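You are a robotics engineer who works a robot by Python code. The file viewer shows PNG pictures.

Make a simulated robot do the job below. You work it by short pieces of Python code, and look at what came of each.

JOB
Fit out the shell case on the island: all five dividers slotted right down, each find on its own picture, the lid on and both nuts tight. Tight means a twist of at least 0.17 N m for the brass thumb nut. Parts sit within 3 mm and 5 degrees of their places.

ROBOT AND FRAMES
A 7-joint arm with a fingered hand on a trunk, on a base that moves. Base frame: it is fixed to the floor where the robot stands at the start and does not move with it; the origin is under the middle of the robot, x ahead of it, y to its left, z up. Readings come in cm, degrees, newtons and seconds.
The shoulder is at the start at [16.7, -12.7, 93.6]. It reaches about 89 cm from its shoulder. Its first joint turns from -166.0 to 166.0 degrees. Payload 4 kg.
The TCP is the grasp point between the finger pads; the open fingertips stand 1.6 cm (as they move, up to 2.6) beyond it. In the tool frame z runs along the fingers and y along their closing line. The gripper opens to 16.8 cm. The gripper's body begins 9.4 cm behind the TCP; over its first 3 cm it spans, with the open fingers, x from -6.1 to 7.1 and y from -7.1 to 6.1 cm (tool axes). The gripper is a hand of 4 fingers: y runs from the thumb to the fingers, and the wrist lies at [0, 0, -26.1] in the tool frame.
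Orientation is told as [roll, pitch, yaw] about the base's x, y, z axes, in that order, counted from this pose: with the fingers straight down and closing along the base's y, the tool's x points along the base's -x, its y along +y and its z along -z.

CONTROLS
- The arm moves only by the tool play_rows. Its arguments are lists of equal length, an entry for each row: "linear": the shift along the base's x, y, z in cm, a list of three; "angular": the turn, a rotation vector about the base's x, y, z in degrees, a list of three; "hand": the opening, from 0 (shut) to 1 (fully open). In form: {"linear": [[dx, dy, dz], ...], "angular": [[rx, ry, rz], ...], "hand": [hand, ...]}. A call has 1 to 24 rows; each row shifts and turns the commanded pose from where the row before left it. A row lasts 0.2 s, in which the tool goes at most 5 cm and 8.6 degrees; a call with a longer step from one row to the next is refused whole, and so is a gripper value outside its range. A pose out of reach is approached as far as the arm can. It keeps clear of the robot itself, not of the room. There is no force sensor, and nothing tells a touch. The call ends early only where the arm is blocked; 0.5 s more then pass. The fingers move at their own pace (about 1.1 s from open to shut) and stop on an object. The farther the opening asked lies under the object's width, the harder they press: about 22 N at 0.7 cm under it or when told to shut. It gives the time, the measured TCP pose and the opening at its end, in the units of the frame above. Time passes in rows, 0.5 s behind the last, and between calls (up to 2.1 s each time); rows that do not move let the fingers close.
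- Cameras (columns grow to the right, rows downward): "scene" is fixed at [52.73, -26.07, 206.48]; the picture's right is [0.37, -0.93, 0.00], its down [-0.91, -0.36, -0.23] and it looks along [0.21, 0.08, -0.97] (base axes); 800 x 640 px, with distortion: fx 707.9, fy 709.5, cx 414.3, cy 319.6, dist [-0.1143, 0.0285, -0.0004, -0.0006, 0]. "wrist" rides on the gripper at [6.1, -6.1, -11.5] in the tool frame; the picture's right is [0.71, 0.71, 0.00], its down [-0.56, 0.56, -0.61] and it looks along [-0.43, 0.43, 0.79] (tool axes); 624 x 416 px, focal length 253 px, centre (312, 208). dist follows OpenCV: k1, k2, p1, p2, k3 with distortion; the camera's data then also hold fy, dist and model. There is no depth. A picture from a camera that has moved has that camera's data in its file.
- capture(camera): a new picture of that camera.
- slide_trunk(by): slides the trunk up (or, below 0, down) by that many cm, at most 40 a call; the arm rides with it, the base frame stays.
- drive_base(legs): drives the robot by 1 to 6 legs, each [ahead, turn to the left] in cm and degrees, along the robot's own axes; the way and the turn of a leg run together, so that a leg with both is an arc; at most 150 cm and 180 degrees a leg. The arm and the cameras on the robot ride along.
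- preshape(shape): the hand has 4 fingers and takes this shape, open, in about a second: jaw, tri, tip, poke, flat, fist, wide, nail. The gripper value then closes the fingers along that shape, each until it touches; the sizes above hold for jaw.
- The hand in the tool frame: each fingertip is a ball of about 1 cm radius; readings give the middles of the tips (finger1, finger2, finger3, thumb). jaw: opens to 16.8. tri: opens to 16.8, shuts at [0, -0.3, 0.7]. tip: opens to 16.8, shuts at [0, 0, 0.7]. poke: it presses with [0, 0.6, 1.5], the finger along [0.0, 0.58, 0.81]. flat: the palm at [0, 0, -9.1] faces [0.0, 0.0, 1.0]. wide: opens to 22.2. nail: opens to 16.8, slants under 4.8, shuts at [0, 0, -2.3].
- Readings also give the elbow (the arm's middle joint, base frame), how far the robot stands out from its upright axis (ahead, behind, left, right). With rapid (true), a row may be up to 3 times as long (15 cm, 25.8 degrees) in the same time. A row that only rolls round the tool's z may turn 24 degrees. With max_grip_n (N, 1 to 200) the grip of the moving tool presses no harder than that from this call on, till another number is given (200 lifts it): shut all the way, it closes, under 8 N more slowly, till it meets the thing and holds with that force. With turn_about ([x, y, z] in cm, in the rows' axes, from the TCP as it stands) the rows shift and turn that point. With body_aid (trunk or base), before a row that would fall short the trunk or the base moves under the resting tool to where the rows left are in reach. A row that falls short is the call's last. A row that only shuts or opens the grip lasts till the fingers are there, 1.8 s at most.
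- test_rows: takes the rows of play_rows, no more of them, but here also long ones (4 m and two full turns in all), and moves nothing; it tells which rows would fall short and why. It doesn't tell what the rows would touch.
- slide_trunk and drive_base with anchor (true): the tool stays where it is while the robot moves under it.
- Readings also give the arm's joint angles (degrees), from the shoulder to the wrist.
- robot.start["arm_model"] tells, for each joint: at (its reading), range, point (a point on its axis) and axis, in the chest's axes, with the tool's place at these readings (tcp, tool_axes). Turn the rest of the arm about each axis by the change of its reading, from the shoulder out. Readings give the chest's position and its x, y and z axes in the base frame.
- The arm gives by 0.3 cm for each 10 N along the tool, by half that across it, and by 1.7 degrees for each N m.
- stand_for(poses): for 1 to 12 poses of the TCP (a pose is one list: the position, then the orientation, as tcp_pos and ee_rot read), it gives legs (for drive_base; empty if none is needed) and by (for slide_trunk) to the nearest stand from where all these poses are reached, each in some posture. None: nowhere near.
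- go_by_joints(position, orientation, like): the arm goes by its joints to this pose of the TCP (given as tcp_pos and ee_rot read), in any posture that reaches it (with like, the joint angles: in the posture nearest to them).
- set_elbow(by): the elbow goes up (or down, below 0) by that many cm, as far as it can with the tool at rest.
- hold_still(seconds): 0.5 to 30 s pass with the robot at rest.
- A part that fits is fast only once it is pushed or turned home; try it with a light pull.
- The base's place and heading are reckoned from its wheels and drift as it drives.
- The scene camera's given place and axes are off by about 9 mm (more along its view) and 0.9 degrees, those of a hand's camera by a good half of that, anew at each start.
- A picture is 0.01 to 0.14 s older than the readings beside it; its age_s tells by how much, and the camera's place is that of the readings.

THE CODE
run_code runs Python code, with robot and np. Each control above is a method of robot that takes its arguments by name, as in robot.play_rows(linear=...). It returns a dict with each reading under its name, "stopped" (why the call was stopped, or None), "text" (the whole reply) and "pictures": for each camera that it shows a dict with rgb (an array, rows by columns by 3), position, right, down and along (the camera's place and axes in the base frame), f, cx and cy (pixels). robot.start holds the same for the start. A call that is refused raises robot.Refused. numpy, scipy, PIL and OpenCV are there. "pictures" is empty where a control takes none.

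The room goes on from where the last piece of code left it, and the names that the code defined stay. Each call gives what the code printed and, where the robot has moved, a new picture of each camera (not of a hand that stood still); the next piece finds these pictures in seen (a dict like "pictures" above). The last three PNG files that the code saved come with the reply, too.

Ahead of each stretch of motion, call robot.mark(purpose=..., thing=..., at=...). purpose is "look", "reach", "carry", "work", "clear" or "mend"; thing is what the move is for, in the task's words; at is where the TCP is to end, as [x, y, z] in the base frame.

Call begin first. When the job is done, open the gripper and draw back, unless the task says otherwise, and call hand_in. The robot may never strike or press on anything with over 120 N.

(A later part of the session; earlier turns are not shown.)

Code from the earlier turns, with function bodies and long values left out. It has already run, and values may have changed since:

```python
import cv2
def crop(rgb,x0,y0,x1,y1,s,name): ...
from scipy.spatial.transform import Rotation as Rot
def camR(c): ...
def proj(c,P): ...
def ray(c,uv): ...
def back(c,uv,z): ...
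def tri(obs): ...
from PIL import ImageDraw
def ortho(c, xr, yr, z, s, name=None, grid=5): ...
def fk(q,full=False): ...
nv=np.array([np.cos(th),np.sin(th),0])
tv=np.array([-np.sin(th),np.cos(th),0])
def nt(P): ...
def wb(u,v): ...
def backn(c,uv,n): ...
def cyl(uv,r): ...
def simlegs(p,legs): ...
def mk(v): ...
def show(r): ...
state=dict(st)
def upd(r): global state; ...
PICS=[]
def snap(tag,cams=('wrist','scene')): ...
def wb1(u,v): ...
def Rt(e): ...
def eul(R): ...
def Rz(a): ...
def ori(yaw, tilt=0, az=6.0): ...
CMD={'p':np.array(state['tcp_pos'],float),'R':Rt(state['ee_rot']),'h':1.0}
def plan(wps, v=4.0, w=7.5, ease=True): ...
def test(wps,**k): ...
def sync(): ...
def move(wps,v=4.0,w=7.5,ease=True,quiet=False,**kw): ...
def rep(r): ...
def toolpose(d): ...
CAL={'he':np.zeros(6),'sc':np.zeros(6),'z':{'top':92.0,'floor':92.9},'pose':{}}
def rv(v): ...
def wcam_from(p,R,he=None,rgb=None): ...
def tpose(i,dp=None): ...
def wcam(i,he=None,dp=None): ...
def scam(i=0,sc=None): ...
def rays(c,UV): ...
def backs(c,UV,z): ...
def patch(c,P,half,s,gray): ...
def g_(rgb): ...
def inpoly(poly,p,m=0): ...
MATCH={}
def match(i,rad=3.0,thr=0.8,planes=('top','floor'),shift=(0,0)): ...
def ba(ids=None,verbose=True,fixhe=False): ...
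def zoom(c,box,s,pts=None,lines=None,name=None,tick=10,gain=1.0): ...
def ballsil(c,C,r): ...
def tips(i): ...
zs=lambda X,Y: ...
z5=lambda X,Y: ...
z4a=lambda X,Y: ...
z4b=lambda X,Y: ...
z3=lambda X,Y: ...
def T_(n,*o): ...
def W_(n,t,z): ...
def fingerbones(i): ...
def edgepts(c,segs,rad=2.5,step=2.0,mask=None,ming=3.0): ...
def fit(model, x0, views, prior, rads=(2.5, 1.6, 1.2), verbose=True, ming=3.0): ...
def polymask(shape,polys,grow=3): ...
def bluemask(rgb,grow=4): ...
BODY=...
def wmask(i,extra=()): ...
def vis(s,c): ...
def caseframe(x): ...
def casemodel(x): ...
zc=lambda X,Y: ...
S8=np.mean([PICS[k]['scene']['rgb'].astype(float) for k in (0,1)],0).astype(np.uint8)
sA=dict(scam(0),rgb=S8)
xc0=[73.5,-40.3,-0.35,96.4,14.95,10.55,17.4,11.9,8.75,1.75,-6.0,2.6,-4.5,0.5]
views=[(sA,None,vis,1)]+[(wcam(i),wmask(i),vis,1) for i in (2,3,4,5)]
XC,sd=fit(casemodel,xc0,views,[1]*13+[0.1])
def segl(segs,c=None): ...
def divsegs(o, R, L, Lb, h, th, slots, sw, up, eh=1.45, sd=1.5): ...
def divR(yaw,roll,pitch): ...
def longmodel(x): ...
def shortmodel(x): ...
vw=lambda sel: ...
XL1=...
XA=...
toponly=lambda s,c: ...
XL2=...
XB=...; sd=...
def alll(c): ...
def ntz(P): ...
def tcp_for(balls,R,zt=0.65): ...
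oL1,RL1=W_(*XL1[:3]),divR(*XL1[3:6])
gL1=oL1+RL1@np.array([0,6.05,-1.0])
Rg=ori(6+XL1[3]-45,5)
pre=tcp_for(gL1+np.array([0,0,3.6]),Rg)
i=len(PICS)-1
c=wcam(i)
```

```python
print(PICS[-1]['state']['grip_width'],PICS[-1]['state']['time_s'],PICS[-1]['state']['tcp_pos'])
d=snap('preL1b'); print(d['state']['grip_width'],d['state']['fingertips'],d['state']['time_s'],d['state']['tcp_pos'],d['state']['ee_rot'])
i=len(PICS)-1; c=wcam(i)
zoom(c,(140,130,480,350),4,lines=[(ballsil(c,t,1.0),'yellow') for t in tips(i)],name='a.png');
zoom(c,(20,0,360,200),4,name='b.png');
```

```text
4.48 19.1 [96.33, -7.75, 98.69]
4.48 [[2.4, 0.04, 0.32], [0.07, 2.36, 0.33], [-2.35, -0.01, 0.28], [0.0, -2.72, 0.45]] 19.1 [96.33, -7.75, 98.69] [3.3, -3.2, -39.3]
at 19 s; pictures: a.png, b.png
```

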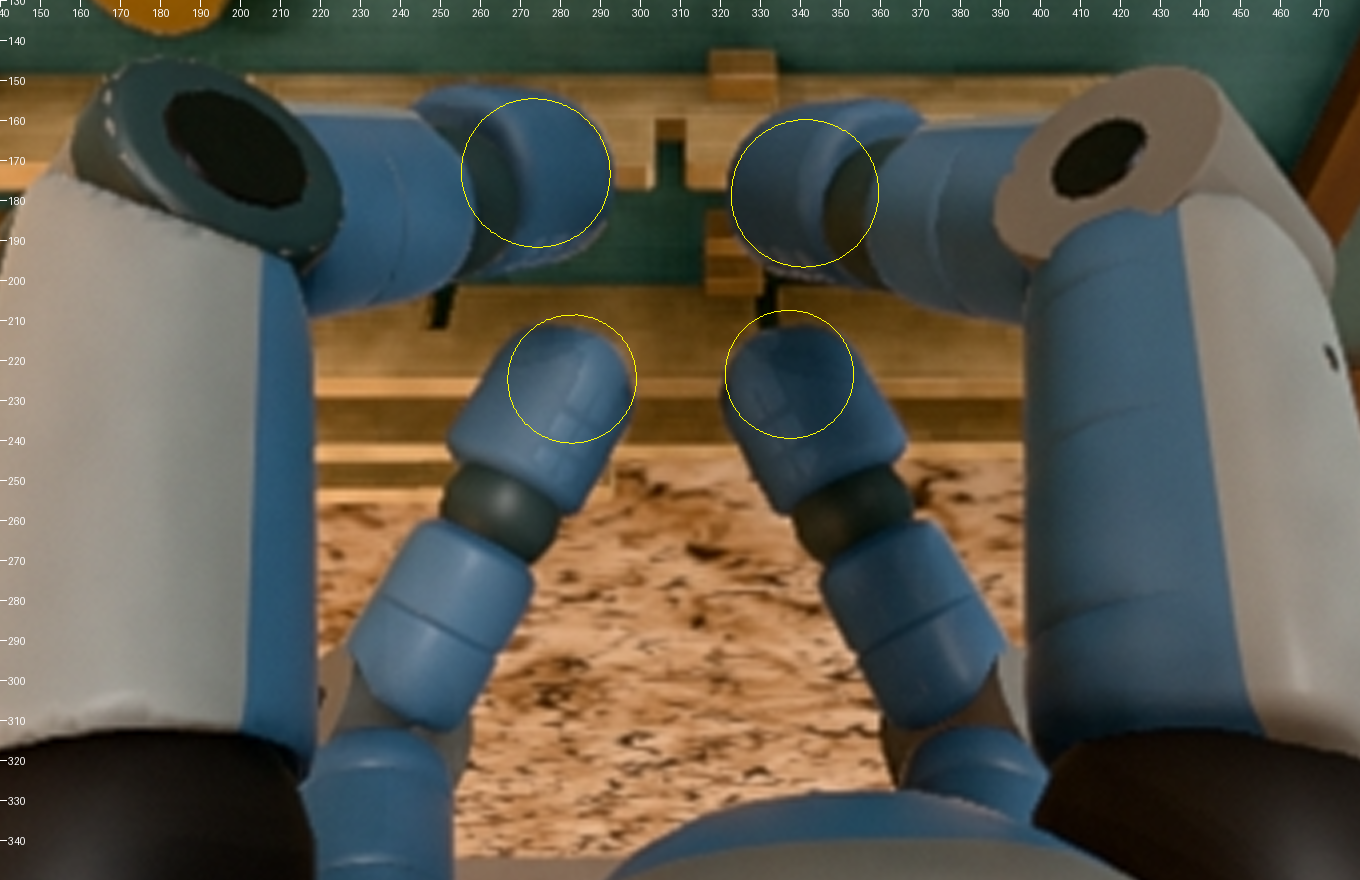

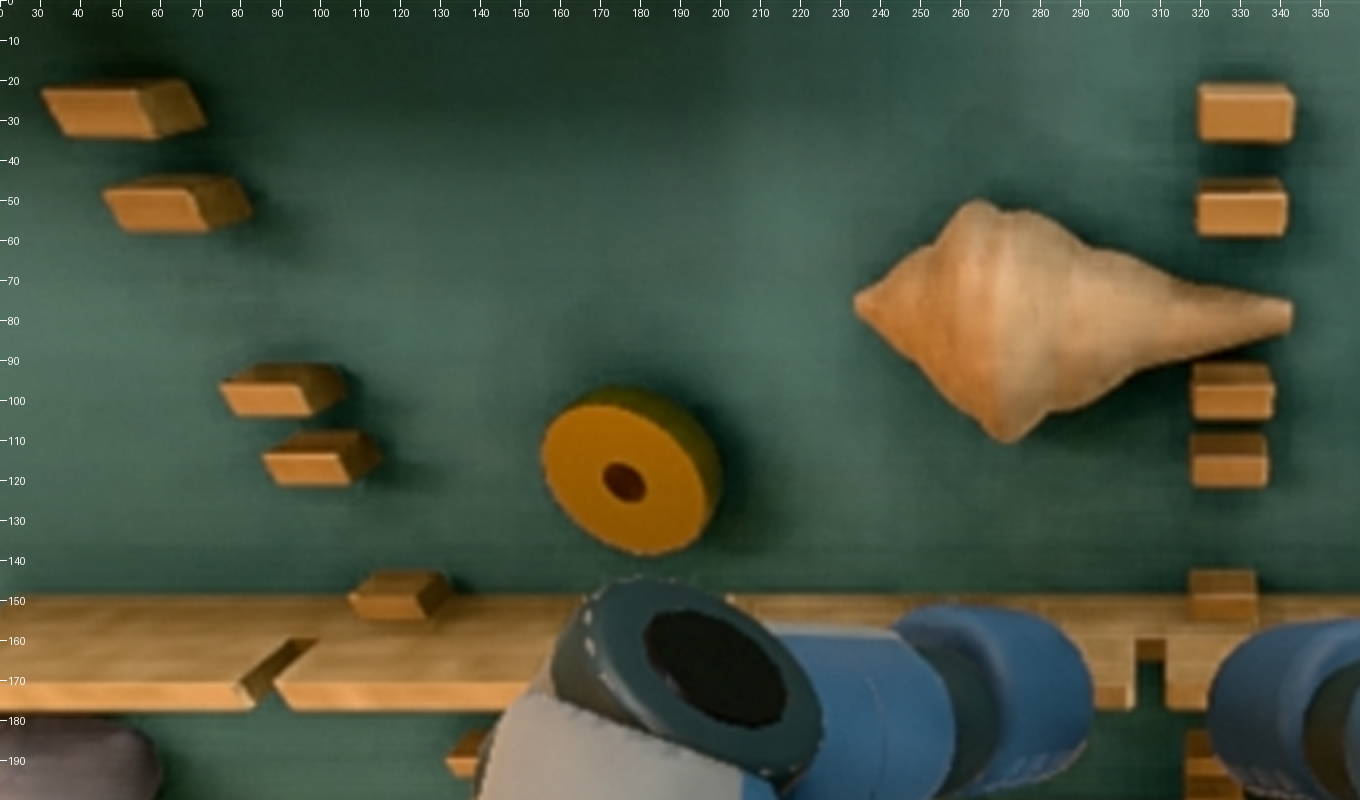

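```python
PICS.pop(); i=6
match(i,0.6); ba(verbose=False); print(CAL['he'].round(2),CAL['pose'][6].round(2),CAL['z'])
ct=wcam_from(np.zeros(3),np.eye(3))
def onplane(uv,ax):
    v=ray(ct,uv); p=ct['position']; return (p+v*(-p[ax])/v[ax]).round(2)
print('finger3',[onplane(p,1) for p in [(281,227),(265,259),(240,312)]])
print('finger2',[onplane(p,0) for p in [(337,227),(353,259),(378,312)]])
print('finger1',onplane((341,175),1),'thumb',onplane((274.5,171),0))
print('open 10: finger3',[onplane(p,1) for p in [(249,251),(238,276),(227,318)]])
def refit_all():
    global XC,XL1,XA,XL2,XB,sA
    sA=dict(scam(0),rgb=S8)
    views=[(sA,None,vis,1)]+[(wcam(i),wmask(i),vis,1) for i in (2,3,4,5)]
    XC,sd=fit(casemodel,XC,views,[1]*13+[0.1],rads=(1.5,1.2),verbose=False); print(XC.round(3))
BODY6=[[(108,335),(130,215),(160,160),(180,143),(215,152),(280,150),(296,170),(290,200),(220,212),(222,300),(250,240),(280,208),(302,225),(290,262),(258,320),(256,362),(300,335),(365,328),(345,290),(320,225),(338,208),(368,240),(396,290),(396,212),(325,195),(322,170),(350,152),(400,156),(440,144),(475,195),(505,330),(520,416),(80,416)]]
def wmask(i,extra=()):
    rgb=PICS[i]['wrist']['rgb']; g=np.mean([np.hypot(t[0],t[1]) for t in PICS[i]['state']['fingertips']])
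    return polymask(rgb.shape,(BODY if g>4.5 else BODY6)+list(extra),4)|bluemask(rgb)
refit_all()
vw=lambda sel:[(sA,None,sel,0.7)]+[(wcam(i),wmask(i),sel,w) for i,w in ((4,.7),(5,1),(6,1.5))]
np.set_printoptions(suppress=True,linewidth=160)
XL1,sd=fit(longmodel,XL1,vw(vis),[1,1,1,2,.05,.02,.3,.3,.3,.1,.3,.3,.3,.1],rads=(1.6,1.2,1.0)); print('L1',XL1.round(3))
XA,sd=fit(shortmodel,XA,vw(vis),[1,1,1,2,.05,.02,.3,.3,.3,.1,.3,.3,.1],rads=(1.6,1.2,1.0)); print('A',XA.round(3))
XL2[[2,6,7,8,9]]=XL1[[2,6,7,8,9]]; XB[[2,6,7,8,9]]=XA[[2,6,7,8,9]]
XL2,sd=fit(longmodel,XL2,vw(toponly),[1,1,.005,2,.05,.02,.01,.01,.01,.01,.3,.3,.3,.1],rads=(1.4,1.2,1.0)); print('L2',XL2.round(3))
XB,sd=fit(shortmodel,XB,vw(toponly),[1,1,.005,2,.05,.02,.01,.01,.01,.01,.3,.3,.1],rads=(1.4,1.2,1.0)); print('B',XB.round(3))
C6=wcam(6); z6=lambda X,Y:np.array([20+X/4,Y/4])
T_('block top corner',(C6,z6(220,383)),(wcam(5),z5(486,381)))
T_('nut hole',(C6,z6(624,483)),(wcam(5),z5(731,443)),(sA,zs(699,601)))
# thickness of L1 from the closest picture
col=g_(C6['rgb'])[160:185,30:70].mean(1); print(col.round(0))
```

```text
[ 0.28 -0.13 -0.1  -0.12  0.25  0.08] [-0.    0.    0.01 -0.    0.    0.02] {'top': np.float64(91.76685490578012), 'floor': np.float64(93.49470659811809)}
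finger3 [array([-2.52,  0.  ,  0.2 ]), array([-3.7 ,  0.  , -1.67]), array([-5.21,  0.  , -4.37])]
finger2 [array([0.  , 2.42, 0.1 ]), array([ 0.  ,  3.59, -1.77]), array([ 0.  ,  5.08, -4.46])]
finger1 [2.49 0.   0.53] thumb [ 0.   -2.7   0.72]
open 10: finger3 [array([-5.93,  0.  ,  0.41]), array([-6.56,  0.  , -1.34]), array([-6.51,  0.  , -4.2 ])]
[ 73.449 -40.186  -0.541  96.582  14.964  10.727  17.374  11.942   8.684
   1.694  -6.088   2.594  -4.487   0.565]
  n 282 med|e| 0.14 inl 0.98
  n 181 med|e| 0.15 inl 0.97
  n 307 med|e| 0.14 inl 0.95
  n 219 med|e| 0.08 inl 0.97
L1 [ 94.98  -24.007  95.517  -0.524  -0.038   0.013  15.369  14.868   2.843   0.561  -8.639  -1.702   6.066   0.522]
  n 201 med|e| 0.15 inl 0.99
  n 120 med|e| 0.16 inl 0.92
  n 161 med|e| 0.13 inl 0.98
  n 61 med|e| 0.1 inl 0.95
A [100.197 -18.503  95.505  -0.69   -0.032   0.001  11.122  10.665   2.813   0.557  -4.506   2.555   0.473]
  n 178 med|e| 0.13 inl 0.99
  n 100 med|e| 0.18 inl 1.0
  n 106 med|e| 0.16 inl 0.99
  n 109 med|e| 0.1 inl 0.95
L2 [102.158 -24.091  95.518  -0.465  -0.008  -0.019  15.369  14.868   2.843   0.551  -6.063   1.711   8.741   0.562]
  n 134 med|e| 0.11 inl 1.0
  n 68 med|e| 0.18 inl 0.91
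  n 91 med|e| 0.09 inl 0.96
  n 63 med|e| 0.2 inl 0.98
B [103.619 -30.507  95.508  -0.153  -0.005  -0.009  11.124  10.665   2.813   0.543  -4.485   2.59    0.458]
block top corner [ 90.51 -31.93  93.56] [[0.1, -0.6], [-0.1, 0.3]]
nut hole [ 91.95 -26.19  93.98] [[0.1, -0.2], [-0.1, 0.1], [-0.0, 0.0]]
[118. 120. 120. 121. 121. 125. 132. 132. 132. 128. 132. 163. 163. 161. 162. 164. 167. 142.  74.  48.  54.  55.  55.  56.  61.]
at 19 s; pictures: none, as the robot has not moved
```

```python
def bias(i=-1):
    p,R=tpose(i); return p-CMD['p'], R@CMD['R'].T
def comp(p,R,b): return np.array(p)-b[0], b[1].T@R
b=bias(6); print(b[0].round(2),np.degrees(Rot.from_matrix(b[1]).as_rotvec()).round(2))
oL1,RL1=W_(*XL1[:3]),divR(*XL1[3:6])
gL1=oL1+RL1@np.array([0,6.06,-0.75]); Rg=ori(6+XL1[3]-45,5)
p,R=comp(tcp_for(gL1,Rg,0.55),Rg,b)
move([(p,R,0.23)],v=1.5)
r=move([(None,None,0.0)],max_grip_n=12); print(r['fingertips'])
d=snap('gripL1'); i=len(PICS)-1; c=wcam(i)
zoom(c,(0,60,624,330),2.3,lines=segl(longmodel(XL1),c)+[(ballsil(c,t,1.0),'yellow') for t in tips(i)],name='a.png',tick=50);
print([ntz(t) for t in tips(i)])
```

```text
[ 0.09  0.17 -0.12] [0.02 0.37 0.25]
t 20.4 tcp [96.24, -8.03, 95.55] [3.7, -4.0, -39.7] err [-0.01  0.06  0.12] [-0.2 -0.1  0.2] grip 4.0 q [5.5, -21.1, 52.9, 48.4, 6.0, 73.5, -35.3] chest z 110.62
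t 22.1 tcp [96.09, -7.77, 95.53] [3.4, -3.7, -39.5] err [-0.16  0.32  0.1 ] [-0.2  0.3  0.4] grip 1.23 q [5.5, -21.0, 52.9, 48.2, 5.5, 73.9, -35.0] chest z 110.5
[[2.12, 0.02, 0.8], [-0.04, 1.2, 0.63], [-1.05, 0.05, 0.59], [0.05, -1.61, 0.63]]
[array([ 93.37, -16.26,  94.53]), array([ 95.7 , -16.97,  94.91]), array([ 95.59, -18.5 ,  94.95]), array([ 93.64, -18.88,  94.74])]
at 22 s; pictures: scene, wrist, a.png
```

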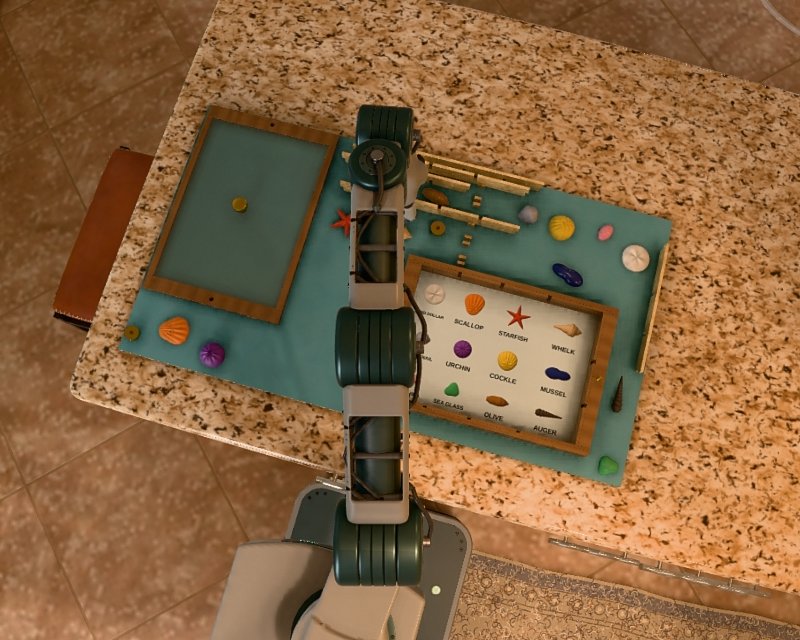

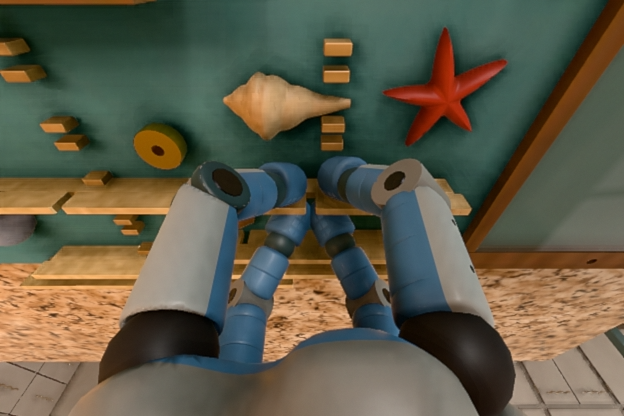

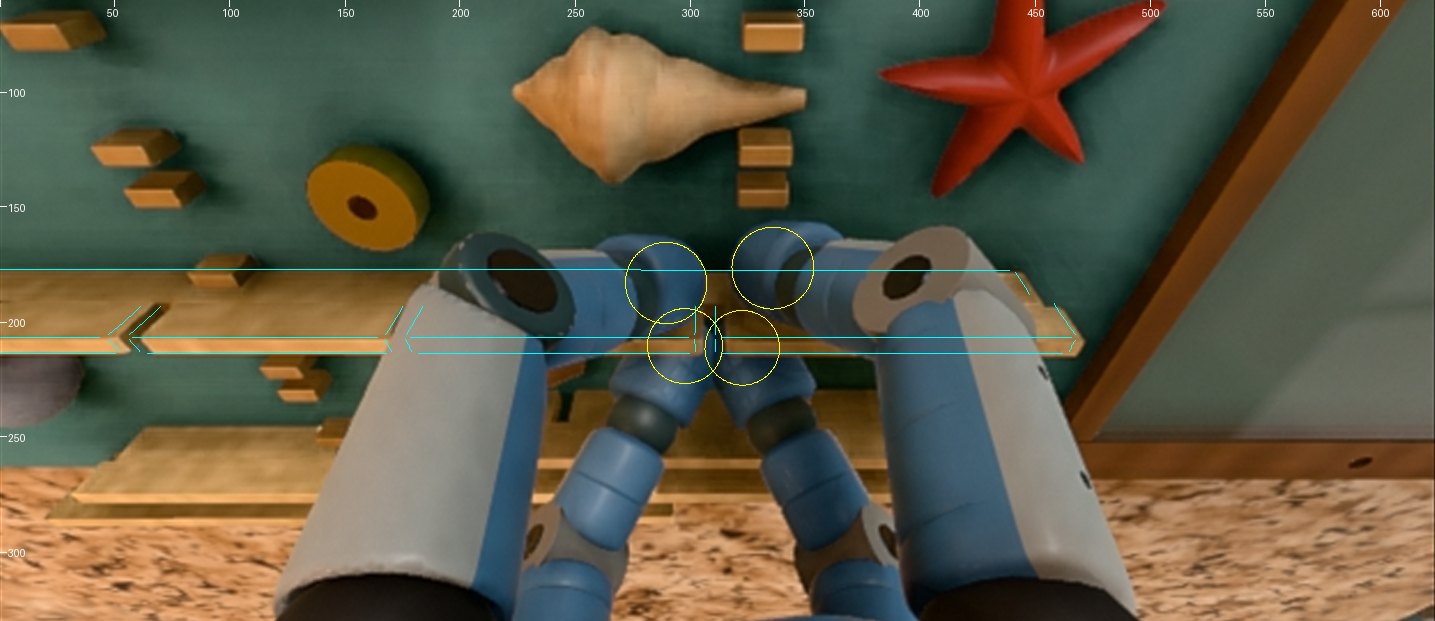

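```python
i=len(PICS)-1; match(i,0.6); ba(verbose=False); print(len(MATCH[i]),CAL['pose'][i].round(2)); c=wcam(i)
zoom(c,(220,140,410,320),7,lines=[(ballsil(c,t,1.0),'yellow') for t in tips(i)],name='a.png',gain=1.4);
print('finger3',[onplane(p,1) for p in [(279,245),(247,300)]])
print('finger2',[onplane(p,0) for p in [(340,245),(371,300)]])
x,sd=fit(longmodel,XL1,[(c,wmask(i),vis,1),(scam(i),polymask((640,800),[[(345,100),(425,100),(430,215),(425,640),(320,640)]]),vis,1)],[1,1,1,2,5,2]+[.001]*8,rads=(4,2,1.2)); print(x[:6].round(3),sd[:6].round(3),XL1[:6].round(3))
print(state['text'])
```

```text
10 [ 0.02 -0.04  0.05  0.   -0.03 -0.02]
finger3 [array([-2.48,  0.  , -1.37]), array([-4.75, -0.  , -3.87])]
finger2 [array([ 0.  ,  2.49, -1.39]), array([ 0.  ,  4.63, -3.96])]
  n 181 med|e| 0.18 inl 0.95
  n 134 med|e| 0.16 inl 0.96
[ 95.01  -23.803  95.507  -0.437   0.383   0.313] [0.021 0.011 0.022 0.131 0.124 0.141] [ 94.98  -24.007  95.517  -0.524  -0.038   0.013]
time_s: 22.1
tcp_pos: [96.09, -7.77, 95.53]
ee_rot: [3.4, -3.7, -39.5]
grip_width: 1.23
shape: jaw
fingertips: [[2.12, 0.02, 0.8], [-0.04, 1.2, 0.63], [-1.05, 0.05, 0.59], [0.05, -1.61, 0.63]]
joint angles: [5.5, -21.0, 52.9, 48.2, 5.5, 73.9, -35.0]
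elbow: [66.77, -17.3, 123.28]
joints allow a turn about the tool's z of: [210.0, -130.0]
trunk travel left (down, up): [-58.9, 0.1]
robot x, y, heading: [22.56, -26.68, 5.6]
stands out: [80.0, 26.1, 26.7, 26.7]
chest position: [22.35, -26.42, 110.5]
chest axes: [[0.9956, 0.0938, 0.0005], [-0.0938, 0.9956, -0.0004], [-0.0005, 0.0004, 1.0]]
at 22 s; pictures: a.png
```

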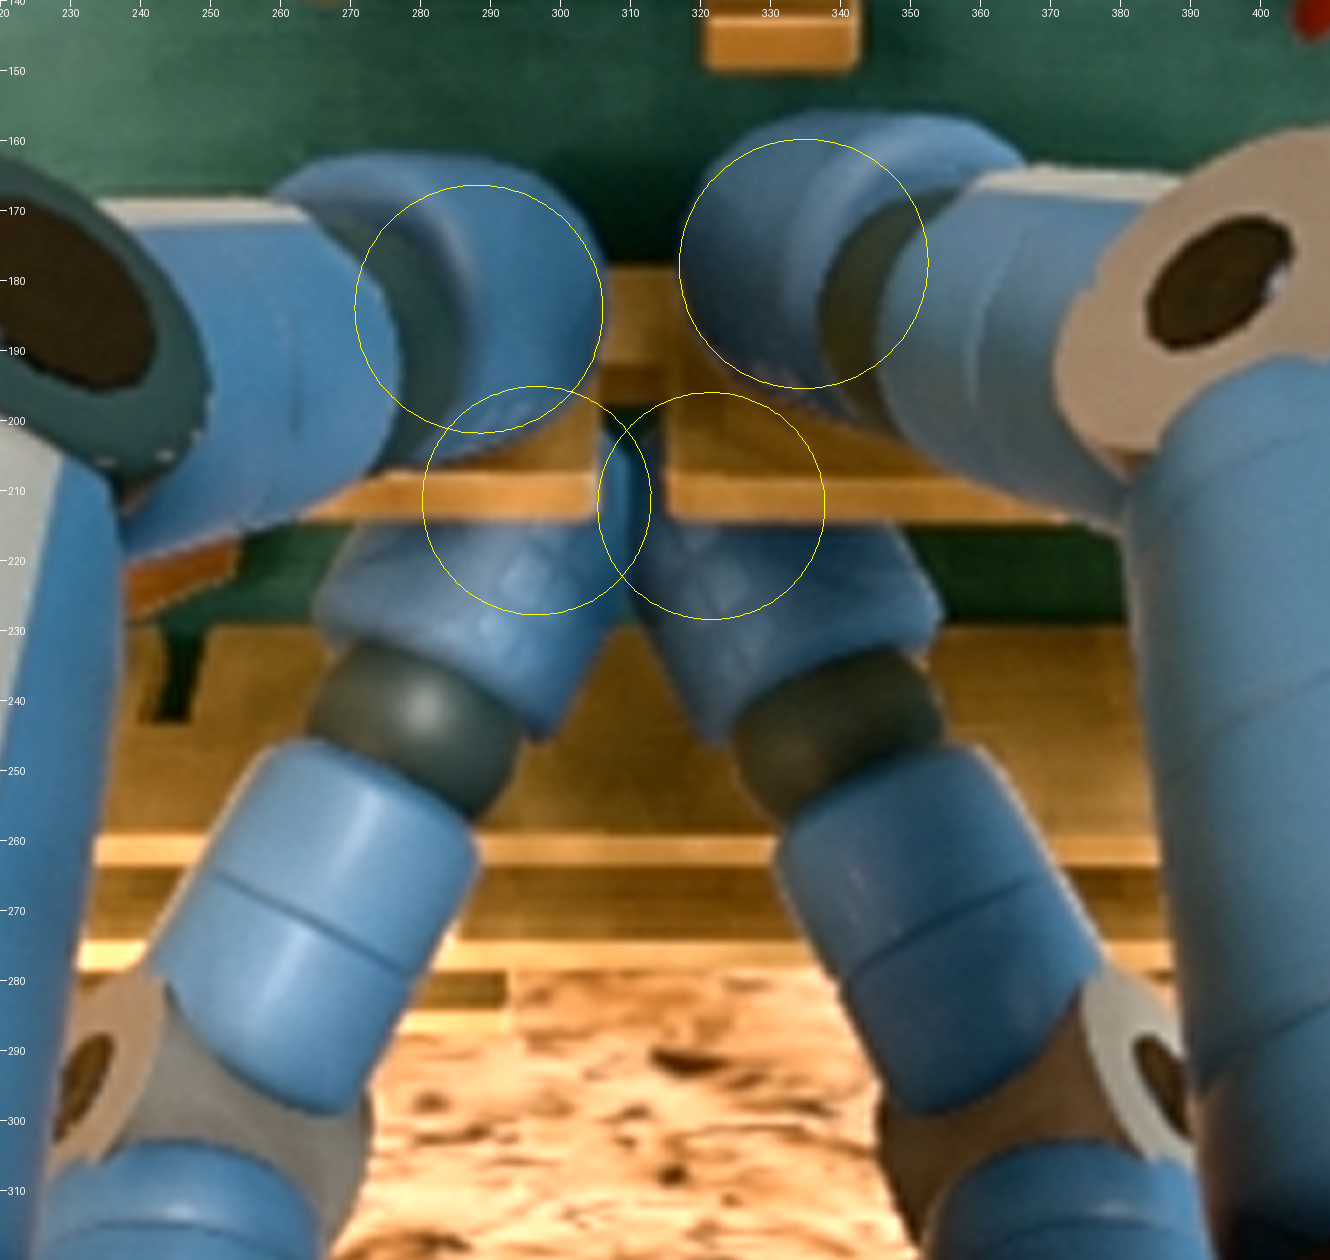

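```python
GL1=len(PICS)-1
robot.mark(purpose='carry',thing='first long divider',at=W_(69,-46.2,96.5).round(1).tolist())
r=move([(CMD['p']+np.array([0,0,3.4]),None,None)],v=1.2); print(r['fingertips'])
d=snap('liftL1'); i=len(PICS)-1; c=wcam(i)
def inhand(i,o,R):
    p,Rt_=tpose(i); return Rt_.T@(o-p),Rt_.T@R
def xpose(o,R):
    # pose -> [n,t,z,yaw,roll,pitch]
    a=Rot.from_matrix(R).as_euler('ZXY',degrees=True); return np.array([o@nv,o@tv,o[2],a[0]-6,a[2],a[1]])
def fromhand(i,H):
    p,Rt_=tpose(i); return xpose(p+Rt_@H[0],Rt_@H[1])
HL=inhand(GL1,W_(*x[:3]),divR(*x[3:6]))
x1=np.concatenate([fromhand(i,HL),XL1[6:]])
zoom(c,(0,60,624,330),2.3,lines=segl(longmodel(x1),c),name='a.png',tick=50);
```

```text
t 23.4 tcp [96.29, -7.99, 98.8] [3.6, -3.7, -39.8] err [ 0.04  0.1  -0.03] [-0.1  0.2  0.1] grip 1.22 q [2.9, -17.9, 52.0, 43.2, 8.5, 79.7, -38.3] chest z 110.35
[[1.55, 0.03, 0.63], [0.0, 1.11, 0.59], [-1.05, 0.05, 0.59], [0.05, -1.61, 0.63]]
at 23 s; pictures: scene, wrist, a.png
```

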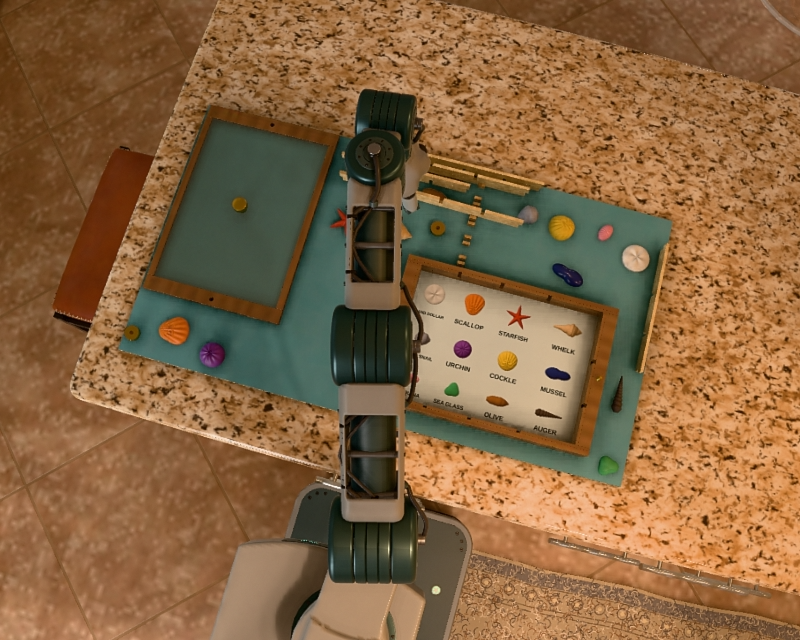

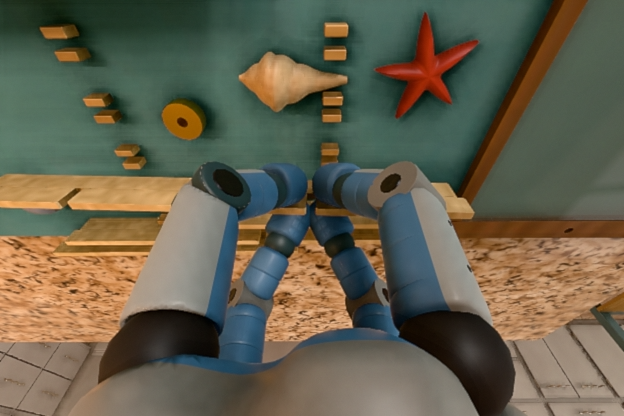

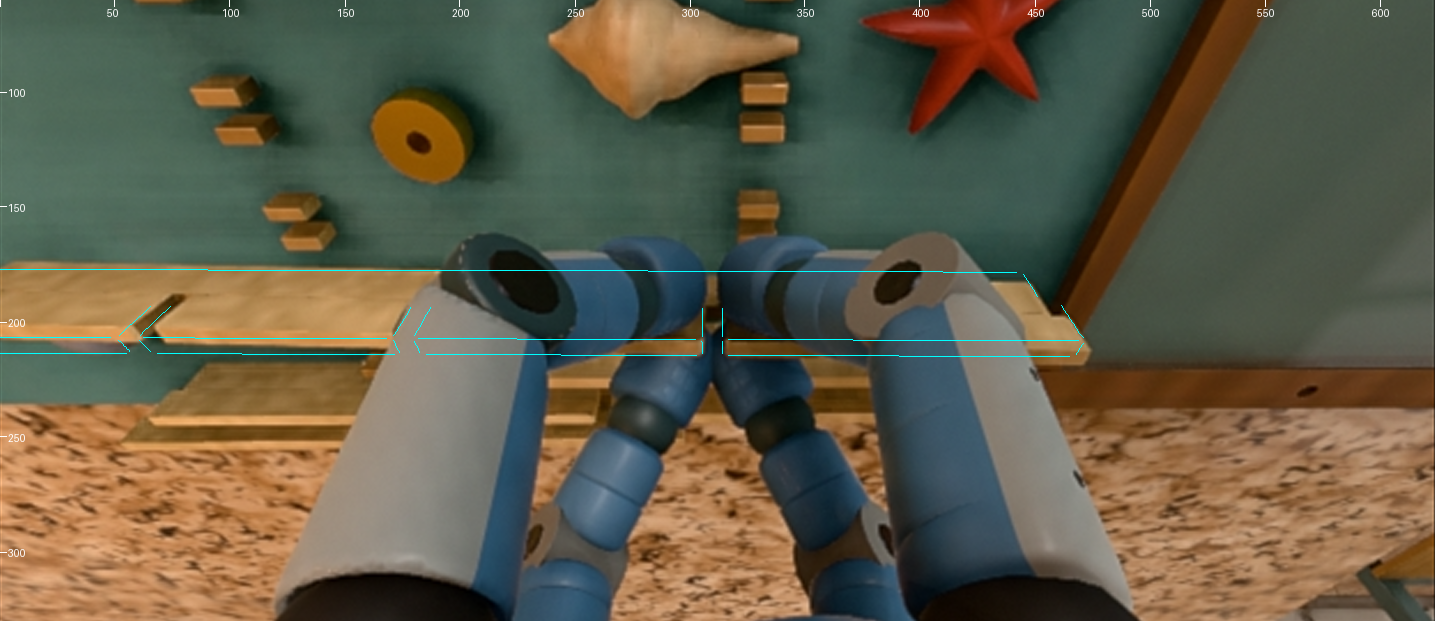

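```python
def armmask(i,grow=6):
    # robot in the scene picture: differs from the first picture and is not wood coloured
    d=PICS[i]; s_=d['state']; p,R=tpose(i); c=scam(i); m=np.zeros((640,800),np.uint8)
    q=s_['joint angles']; _,_,pts=fk(q,True); A=np.array(s_['chest axes']).T; pts=pts@A.T+np.array(s_['chest position'])
    def cap(P,Q,r):
        for f in np.linspace(0,1,12):
            X=P+(Q-P)*f; u=proj(c,X)[0]; rr=r*708/((X-c['position'])@c['along']); cv2.circle(m,(int(u[0]),int(u[1])),int(rr+grow/2),1,-1)
    cap(pts[2],pts[3],5.5); cap(pts[3],pts[4],5); cap(pts[4],pts[5],4.5); cap(pts[5],p-R[:,2]*12,5)
    for t in s_['fingertips']:
        t=np.array(t); r=np.hypot(*t[:2]); u=np.array([t[0],t[1],0])/r; k=u*(4.3+0.33*r)+np.array([0,0,-4.0])
        cap(p+R@t,p+R@k,1.3); cap(p+R@k,p+R@(u*4.5+np.array([0,0,-11])),1.6)
    cap(p+R@np.array([6.5,-6.5,-12]),p+R@np.array([3,-3,-15]),2.8)
    return m>0
def fitheld(i,model,x,rads=(5,3,1.6,1.2),scene=True,pr=[1,1,1,3,8,3]):
    views=[(wcam(i),wmask(i),vis,1)]+([(scam(i),armmask(i),vis,0.7)] if scene else [])
    x,sd=fit(model,x,views,list(pr)+[.0005]*(len(x)-6),rads=rads); print('fit',x[:6].round(3),'+-',sd[:6].round(3)); return x
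i=len(PICS)-1
x1[5]+=1.2; x1[2]-=0.13
x1=fitheld(i,longmodel,x1,scene=False)
zoom(wcam(i),(0,120,624,260),2.3,lines=segl(longmodel(x1),wcam(i)),name='a.png',tick=50);
HL=inhand(i,W_(*x1[:3]),divR(*x1[3:6]))
def tool_for(o,R,H): Rt_=R@H[1].T; return o-Rt_@H[0],Rt_
oC,RC=caseframe(XC)
def L1target(dz,X=XC[12]): return oC+RC@np.array([X,0,XC[3]+dz]),RC@Rz(180)
pE,RE=tool_for(*L1target(2.9+1.0),HL); print(ntz(pE),eul(RE))
p0,R0_=CMD['p'],CMD['R']
wps=[(W_(92,-20.5,102.8),Rz(-8)@R0_,None),(W_(80,-34,103.5),Rz(-95)@R0_,None),(pE+np.array([0,0,2.4]),Rz(12)@RE,None),(pE,RE,None)]
test(wps,w=8.3)
```

```text
n 174 med|e| 0.12 inl 0.9
fit [ 95.496 -24.482  98.175  -0.96   -1.      1.912] +- [0.029 0.019 0.031 0.149 0.142 0.159]
[ 69.61 -46.6  100.91] [  1.54120043  -4.39604939 140.76039581]
24 every row is in reach
fingertips at the last pose, as now bent (base frame): [[75.3, -39.9, 100.1], [73.4, -39.8, 100.3], [73.2, -38.2, 100.4], [75.1, -37.7, 100.2]]
at 23 s; pictures: scene, wrist, a.png
```

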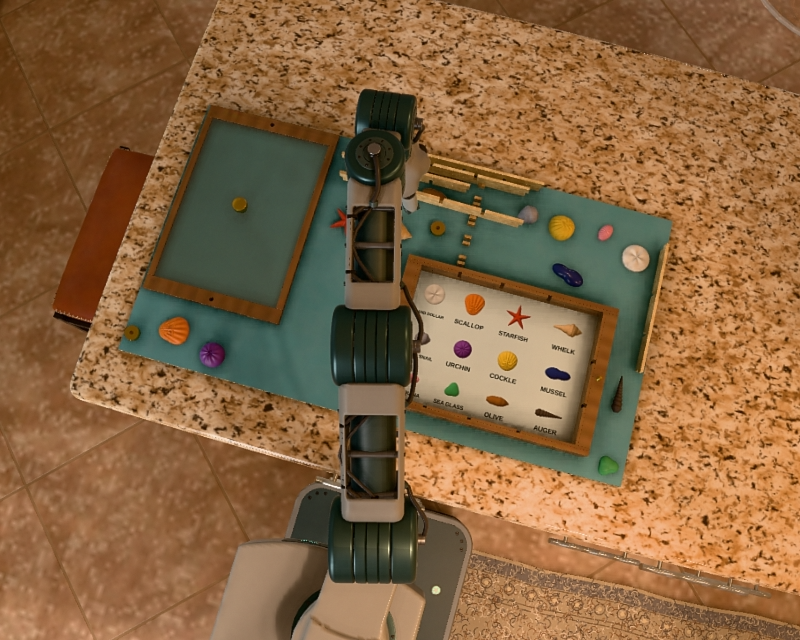

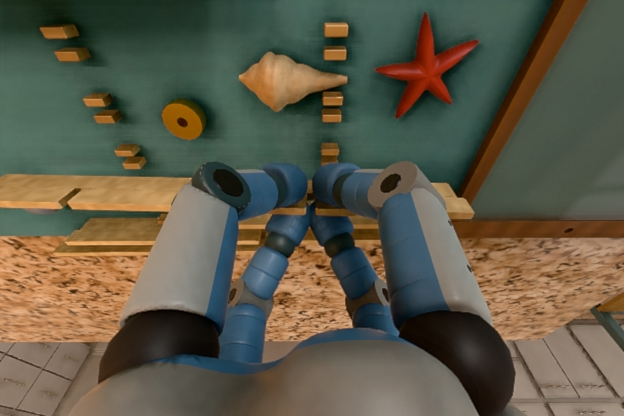

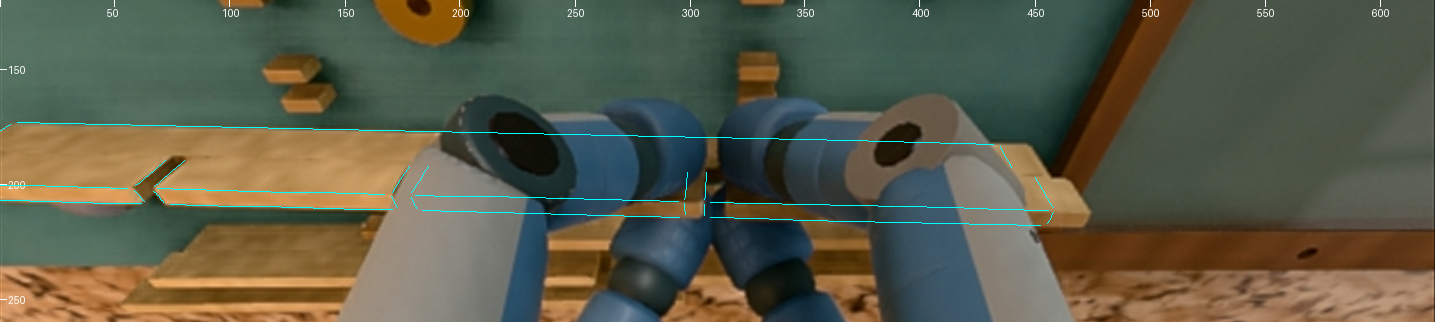

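```python
BODY7=[[(120,322),(163,215),(178,187),(191,177),(195,165),(210,161),(235,168),(262,168),(275,162),(295,163),(307,175),(306,198),(290,205),(240,221),(236,280),(222,330),(222,362),(300,335),(350,328),(400,330),(381,220),(330,205),(313,196),(311,175),(325,163),(350,163),(385,169),(400,161),(415,163),(430,182),(445,205),(494,320),(520,416),(80,416)]]
def wmask(i,extra=()):
    rgb=PICS[i]['wrist']['rgb']; g=np.mean([np.hypot(t[0],t[1]) for t in PICS[i]['state']['fingertips']])
    return polymask(rgb.shape,(BODY if g>4.5 else BODY6 if g>2.0 else BODY7)+list(extra),3)|bluemask(rgb,3)
x1=np.concatenate([fromhand(i,inhand(GL1,W_(*x[:3]),divR(*x[3:6]))),XL1[6:]]); x1[5]+=1.7; x1[2]-=0.18
x1=fitheld(i,longmodel,x1,scene=True)
zoom(wcam(i),(0,120,624,260),2.3,lines=segl(longmodel(x1),wcam(i)),name='a.png',tick=50);
HL=inhand(i,W_(*x1[:3]),divR(*x1[3:6]))
pE,RE=tool_for(*L1target(2.9+1.0),HL); print(ntz(pE),eul(RE))
```

```text
n 246 med|e| 0.16 inl 0.88
  n 163 med|e| 0.24 inl 0.84
fit [ 95.12  -24.105  98.603  -0.205  -2.265   2.836] +- [0.005 0.017 0.005 0.07  0.108 0.078]
[ 69.16 -46.22 100.39] [ -0.00387696  -4.19130243 140.14757818]
at 23 s; pictures: a.png
```

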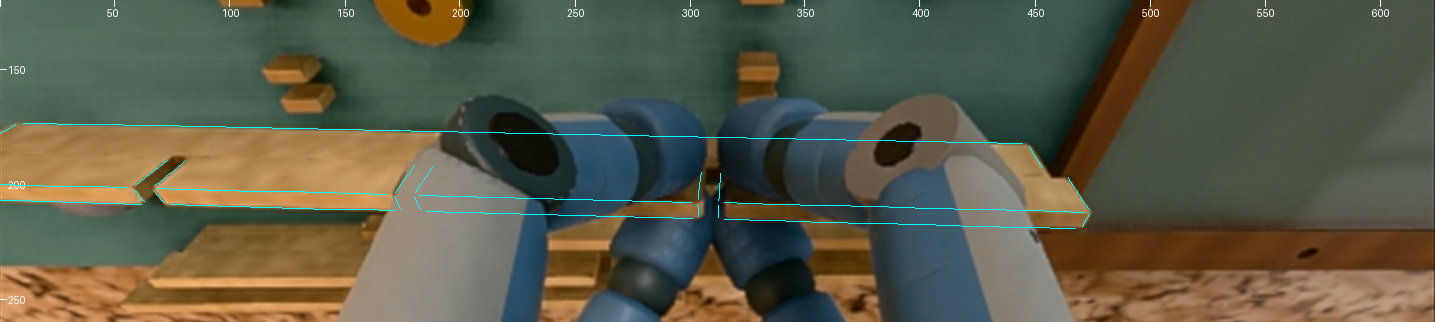

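```python
pE,RE=tool_for(*L1target(2.9+1.4),HL)
wps=[(W_(92,-20.5,103.2),Rz(-8)@R0_,None),(W_(80,-34,104),Rz(-95)@R0_,None),(pE+np.array([0,0,2.4]),Rz(12)@RE,None),(pE,RE,None)]
r=move(wps,w=8.3,max_grip_n=20); print(r['fingertips'])
d=snap('hoverL1'); i=len(PICS)-1; c=wcam(i)
x2=np.concatenate([fromhand(i,HL),XL1[6:]])
zoom(c,(0,0,624,330),2.3,lines=segl(longmodel(x2),c)+[(l,'red') for l in segl(casemodel(XC),c)],name='a.png',tick=50);
```

```text
t 28.7 tcp [73.65, -38.58, 100.97] [0.1, -4.6, 139.9] err [0.04 0.15 0.18] [ 0.2  0.4 -0.2] grip 1.36 q [33.6, -16.1, 4.0, 112.6, -5.4, 67.3, 122.7] chest z 110.37
[[1.41, -0.06, 0.59], [0.0, 0.97, 0.53], [-1.04, 0.06, 0.51], [-0.06, -1.39, 0.53]]
at 29 s; pictures: scene, wrist, a.png
```

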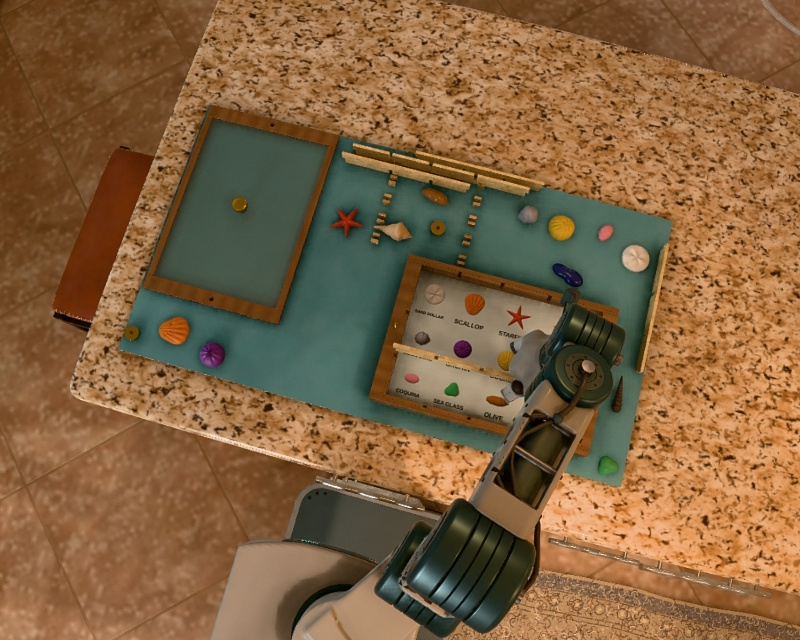

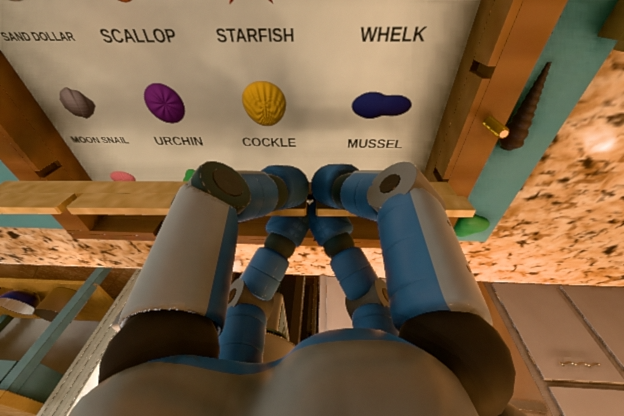

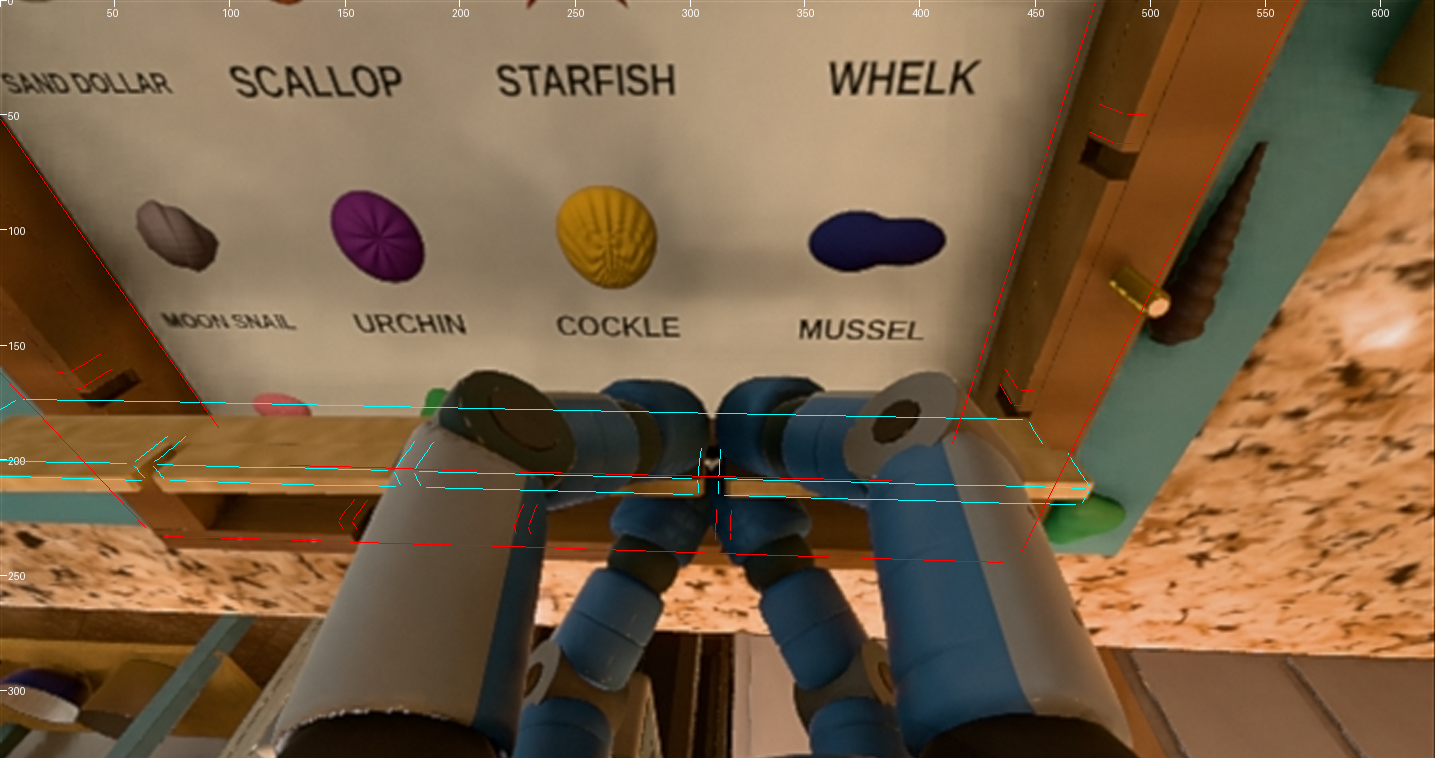

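```python
i=len(PICS)-1; HOV=i
o=match(i,1.3,0.75); D=np.array([m[3] for m in o if m[0]=='floor']); print(len(o),len(D),np.median(D,0))
match(8,0.6)
ba(verbose=False)
for k in range(len(PICS)): match(k,0.5,0.8)
ba()
```

```text
62 28 [-0.68666184 -0.27285527  0.        ]
he [ 0.58 -0.45 -0.14 -0.12  0.27 -0.29] +- [0.04 0.04 0.31 0.03 0.04 0.11]
sc [ 0.78 -0.63 -1.41 -0.53  0.06 -0.73] +- [0.14 0.12 0.31 0.05 0.07 0.1 ]
z [91.68 93.41] [0.33 0.33]
0 [ 0.47 -0.12  0.   -0.05  0.01 -0.41]
1 [ 0.49 -0.07  0.05 -0.02 -0.02 -0.48]
2 [-0.05 -0.08 -0.02  0.04  0.01 -0.1 ]
3 [-0.02  0.04  0.03 -0.03 -0.01  0.01]
4 [-0.   -0.05 -0.07  0.05  0.02 -0.04]
5 [ 0.02 -0.    0.01 -0.   -0.04 -0.01]
6 [-0.04  0.05 -0.01  0.01  0.01  0.02]
7 [ 0.   -0.04  0.05  0.01 -0.03 -0.02]
8 [ 0.02 -0.01  0.01 -0.04 -0.04 -0.01]
9 [ 0.02  0.   -0.05 -0.02 -0.08  0.06]
{(0, 'top'): (45, np.float64(0.05)), (0, 'floor'): (15, np.float64(0.17)), (1, 'top'): (46, np.float64(0.05)), (1, 'floor'): (10, np.float64(0.17)), (2, 'top'): (78, np.float64(0.05)), (2, 'floor'): (70, np.float64(0.19)), (3, 'top'): (62, np.float64(0.05)), (3, 'floor'): (70, np.float64(0.16)), (4, 'top'): (36, np.float64(0.06)), (4, 'floor'): (55, np.float64(0.12)), (5, 'top'): (83, np.float64(0.06)), (5, 'floor'): (26, np.float64(0.12)), (6, 'top'): (48, np.float64(0.08)), (7, 'top'): (10, np.float64(0.08)), (8, 'top'): (46, np.float64(0.09)), (9, 'top'): (41, np.float64(0.07)), (9, 'floor'): (26, np.float64(0.24))}
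at 29 s; pictures: none, as the robot has not moved
```

```python
ims=[]
for k,box in [(3,(100,40,520,300)),(5,(170,95,450,290))]:
    L=[]
    for hz,col in [(-0.14,'yellow'),(-0.6,'red')]:
        he=CAL['he'].copy(); he[2]=hz; cc=wcam_from(np.zeros(3),np.eye(3),he,PICS[k]['wrist']['rgb'])
        L.append([(proj(cc,ballsil(cc,np.array(t),1.0)),col) for t in PICS[k]['state']['fingertips']])
    s_=3.4 if k==3 else 5; im=zoom(cc,box,s_,gain=1.3); dr=ImageDraw.Draw(im)
    for l in L:
        for uv,col in l: dr.line([((u-box[0])*s_,(v-box[1])*s_) for u,v in uv],fill=col)
    im.save('a.png' if k==3 else 'b.png')
```

```text
at 29 s; pictures: a.png, b.png
```

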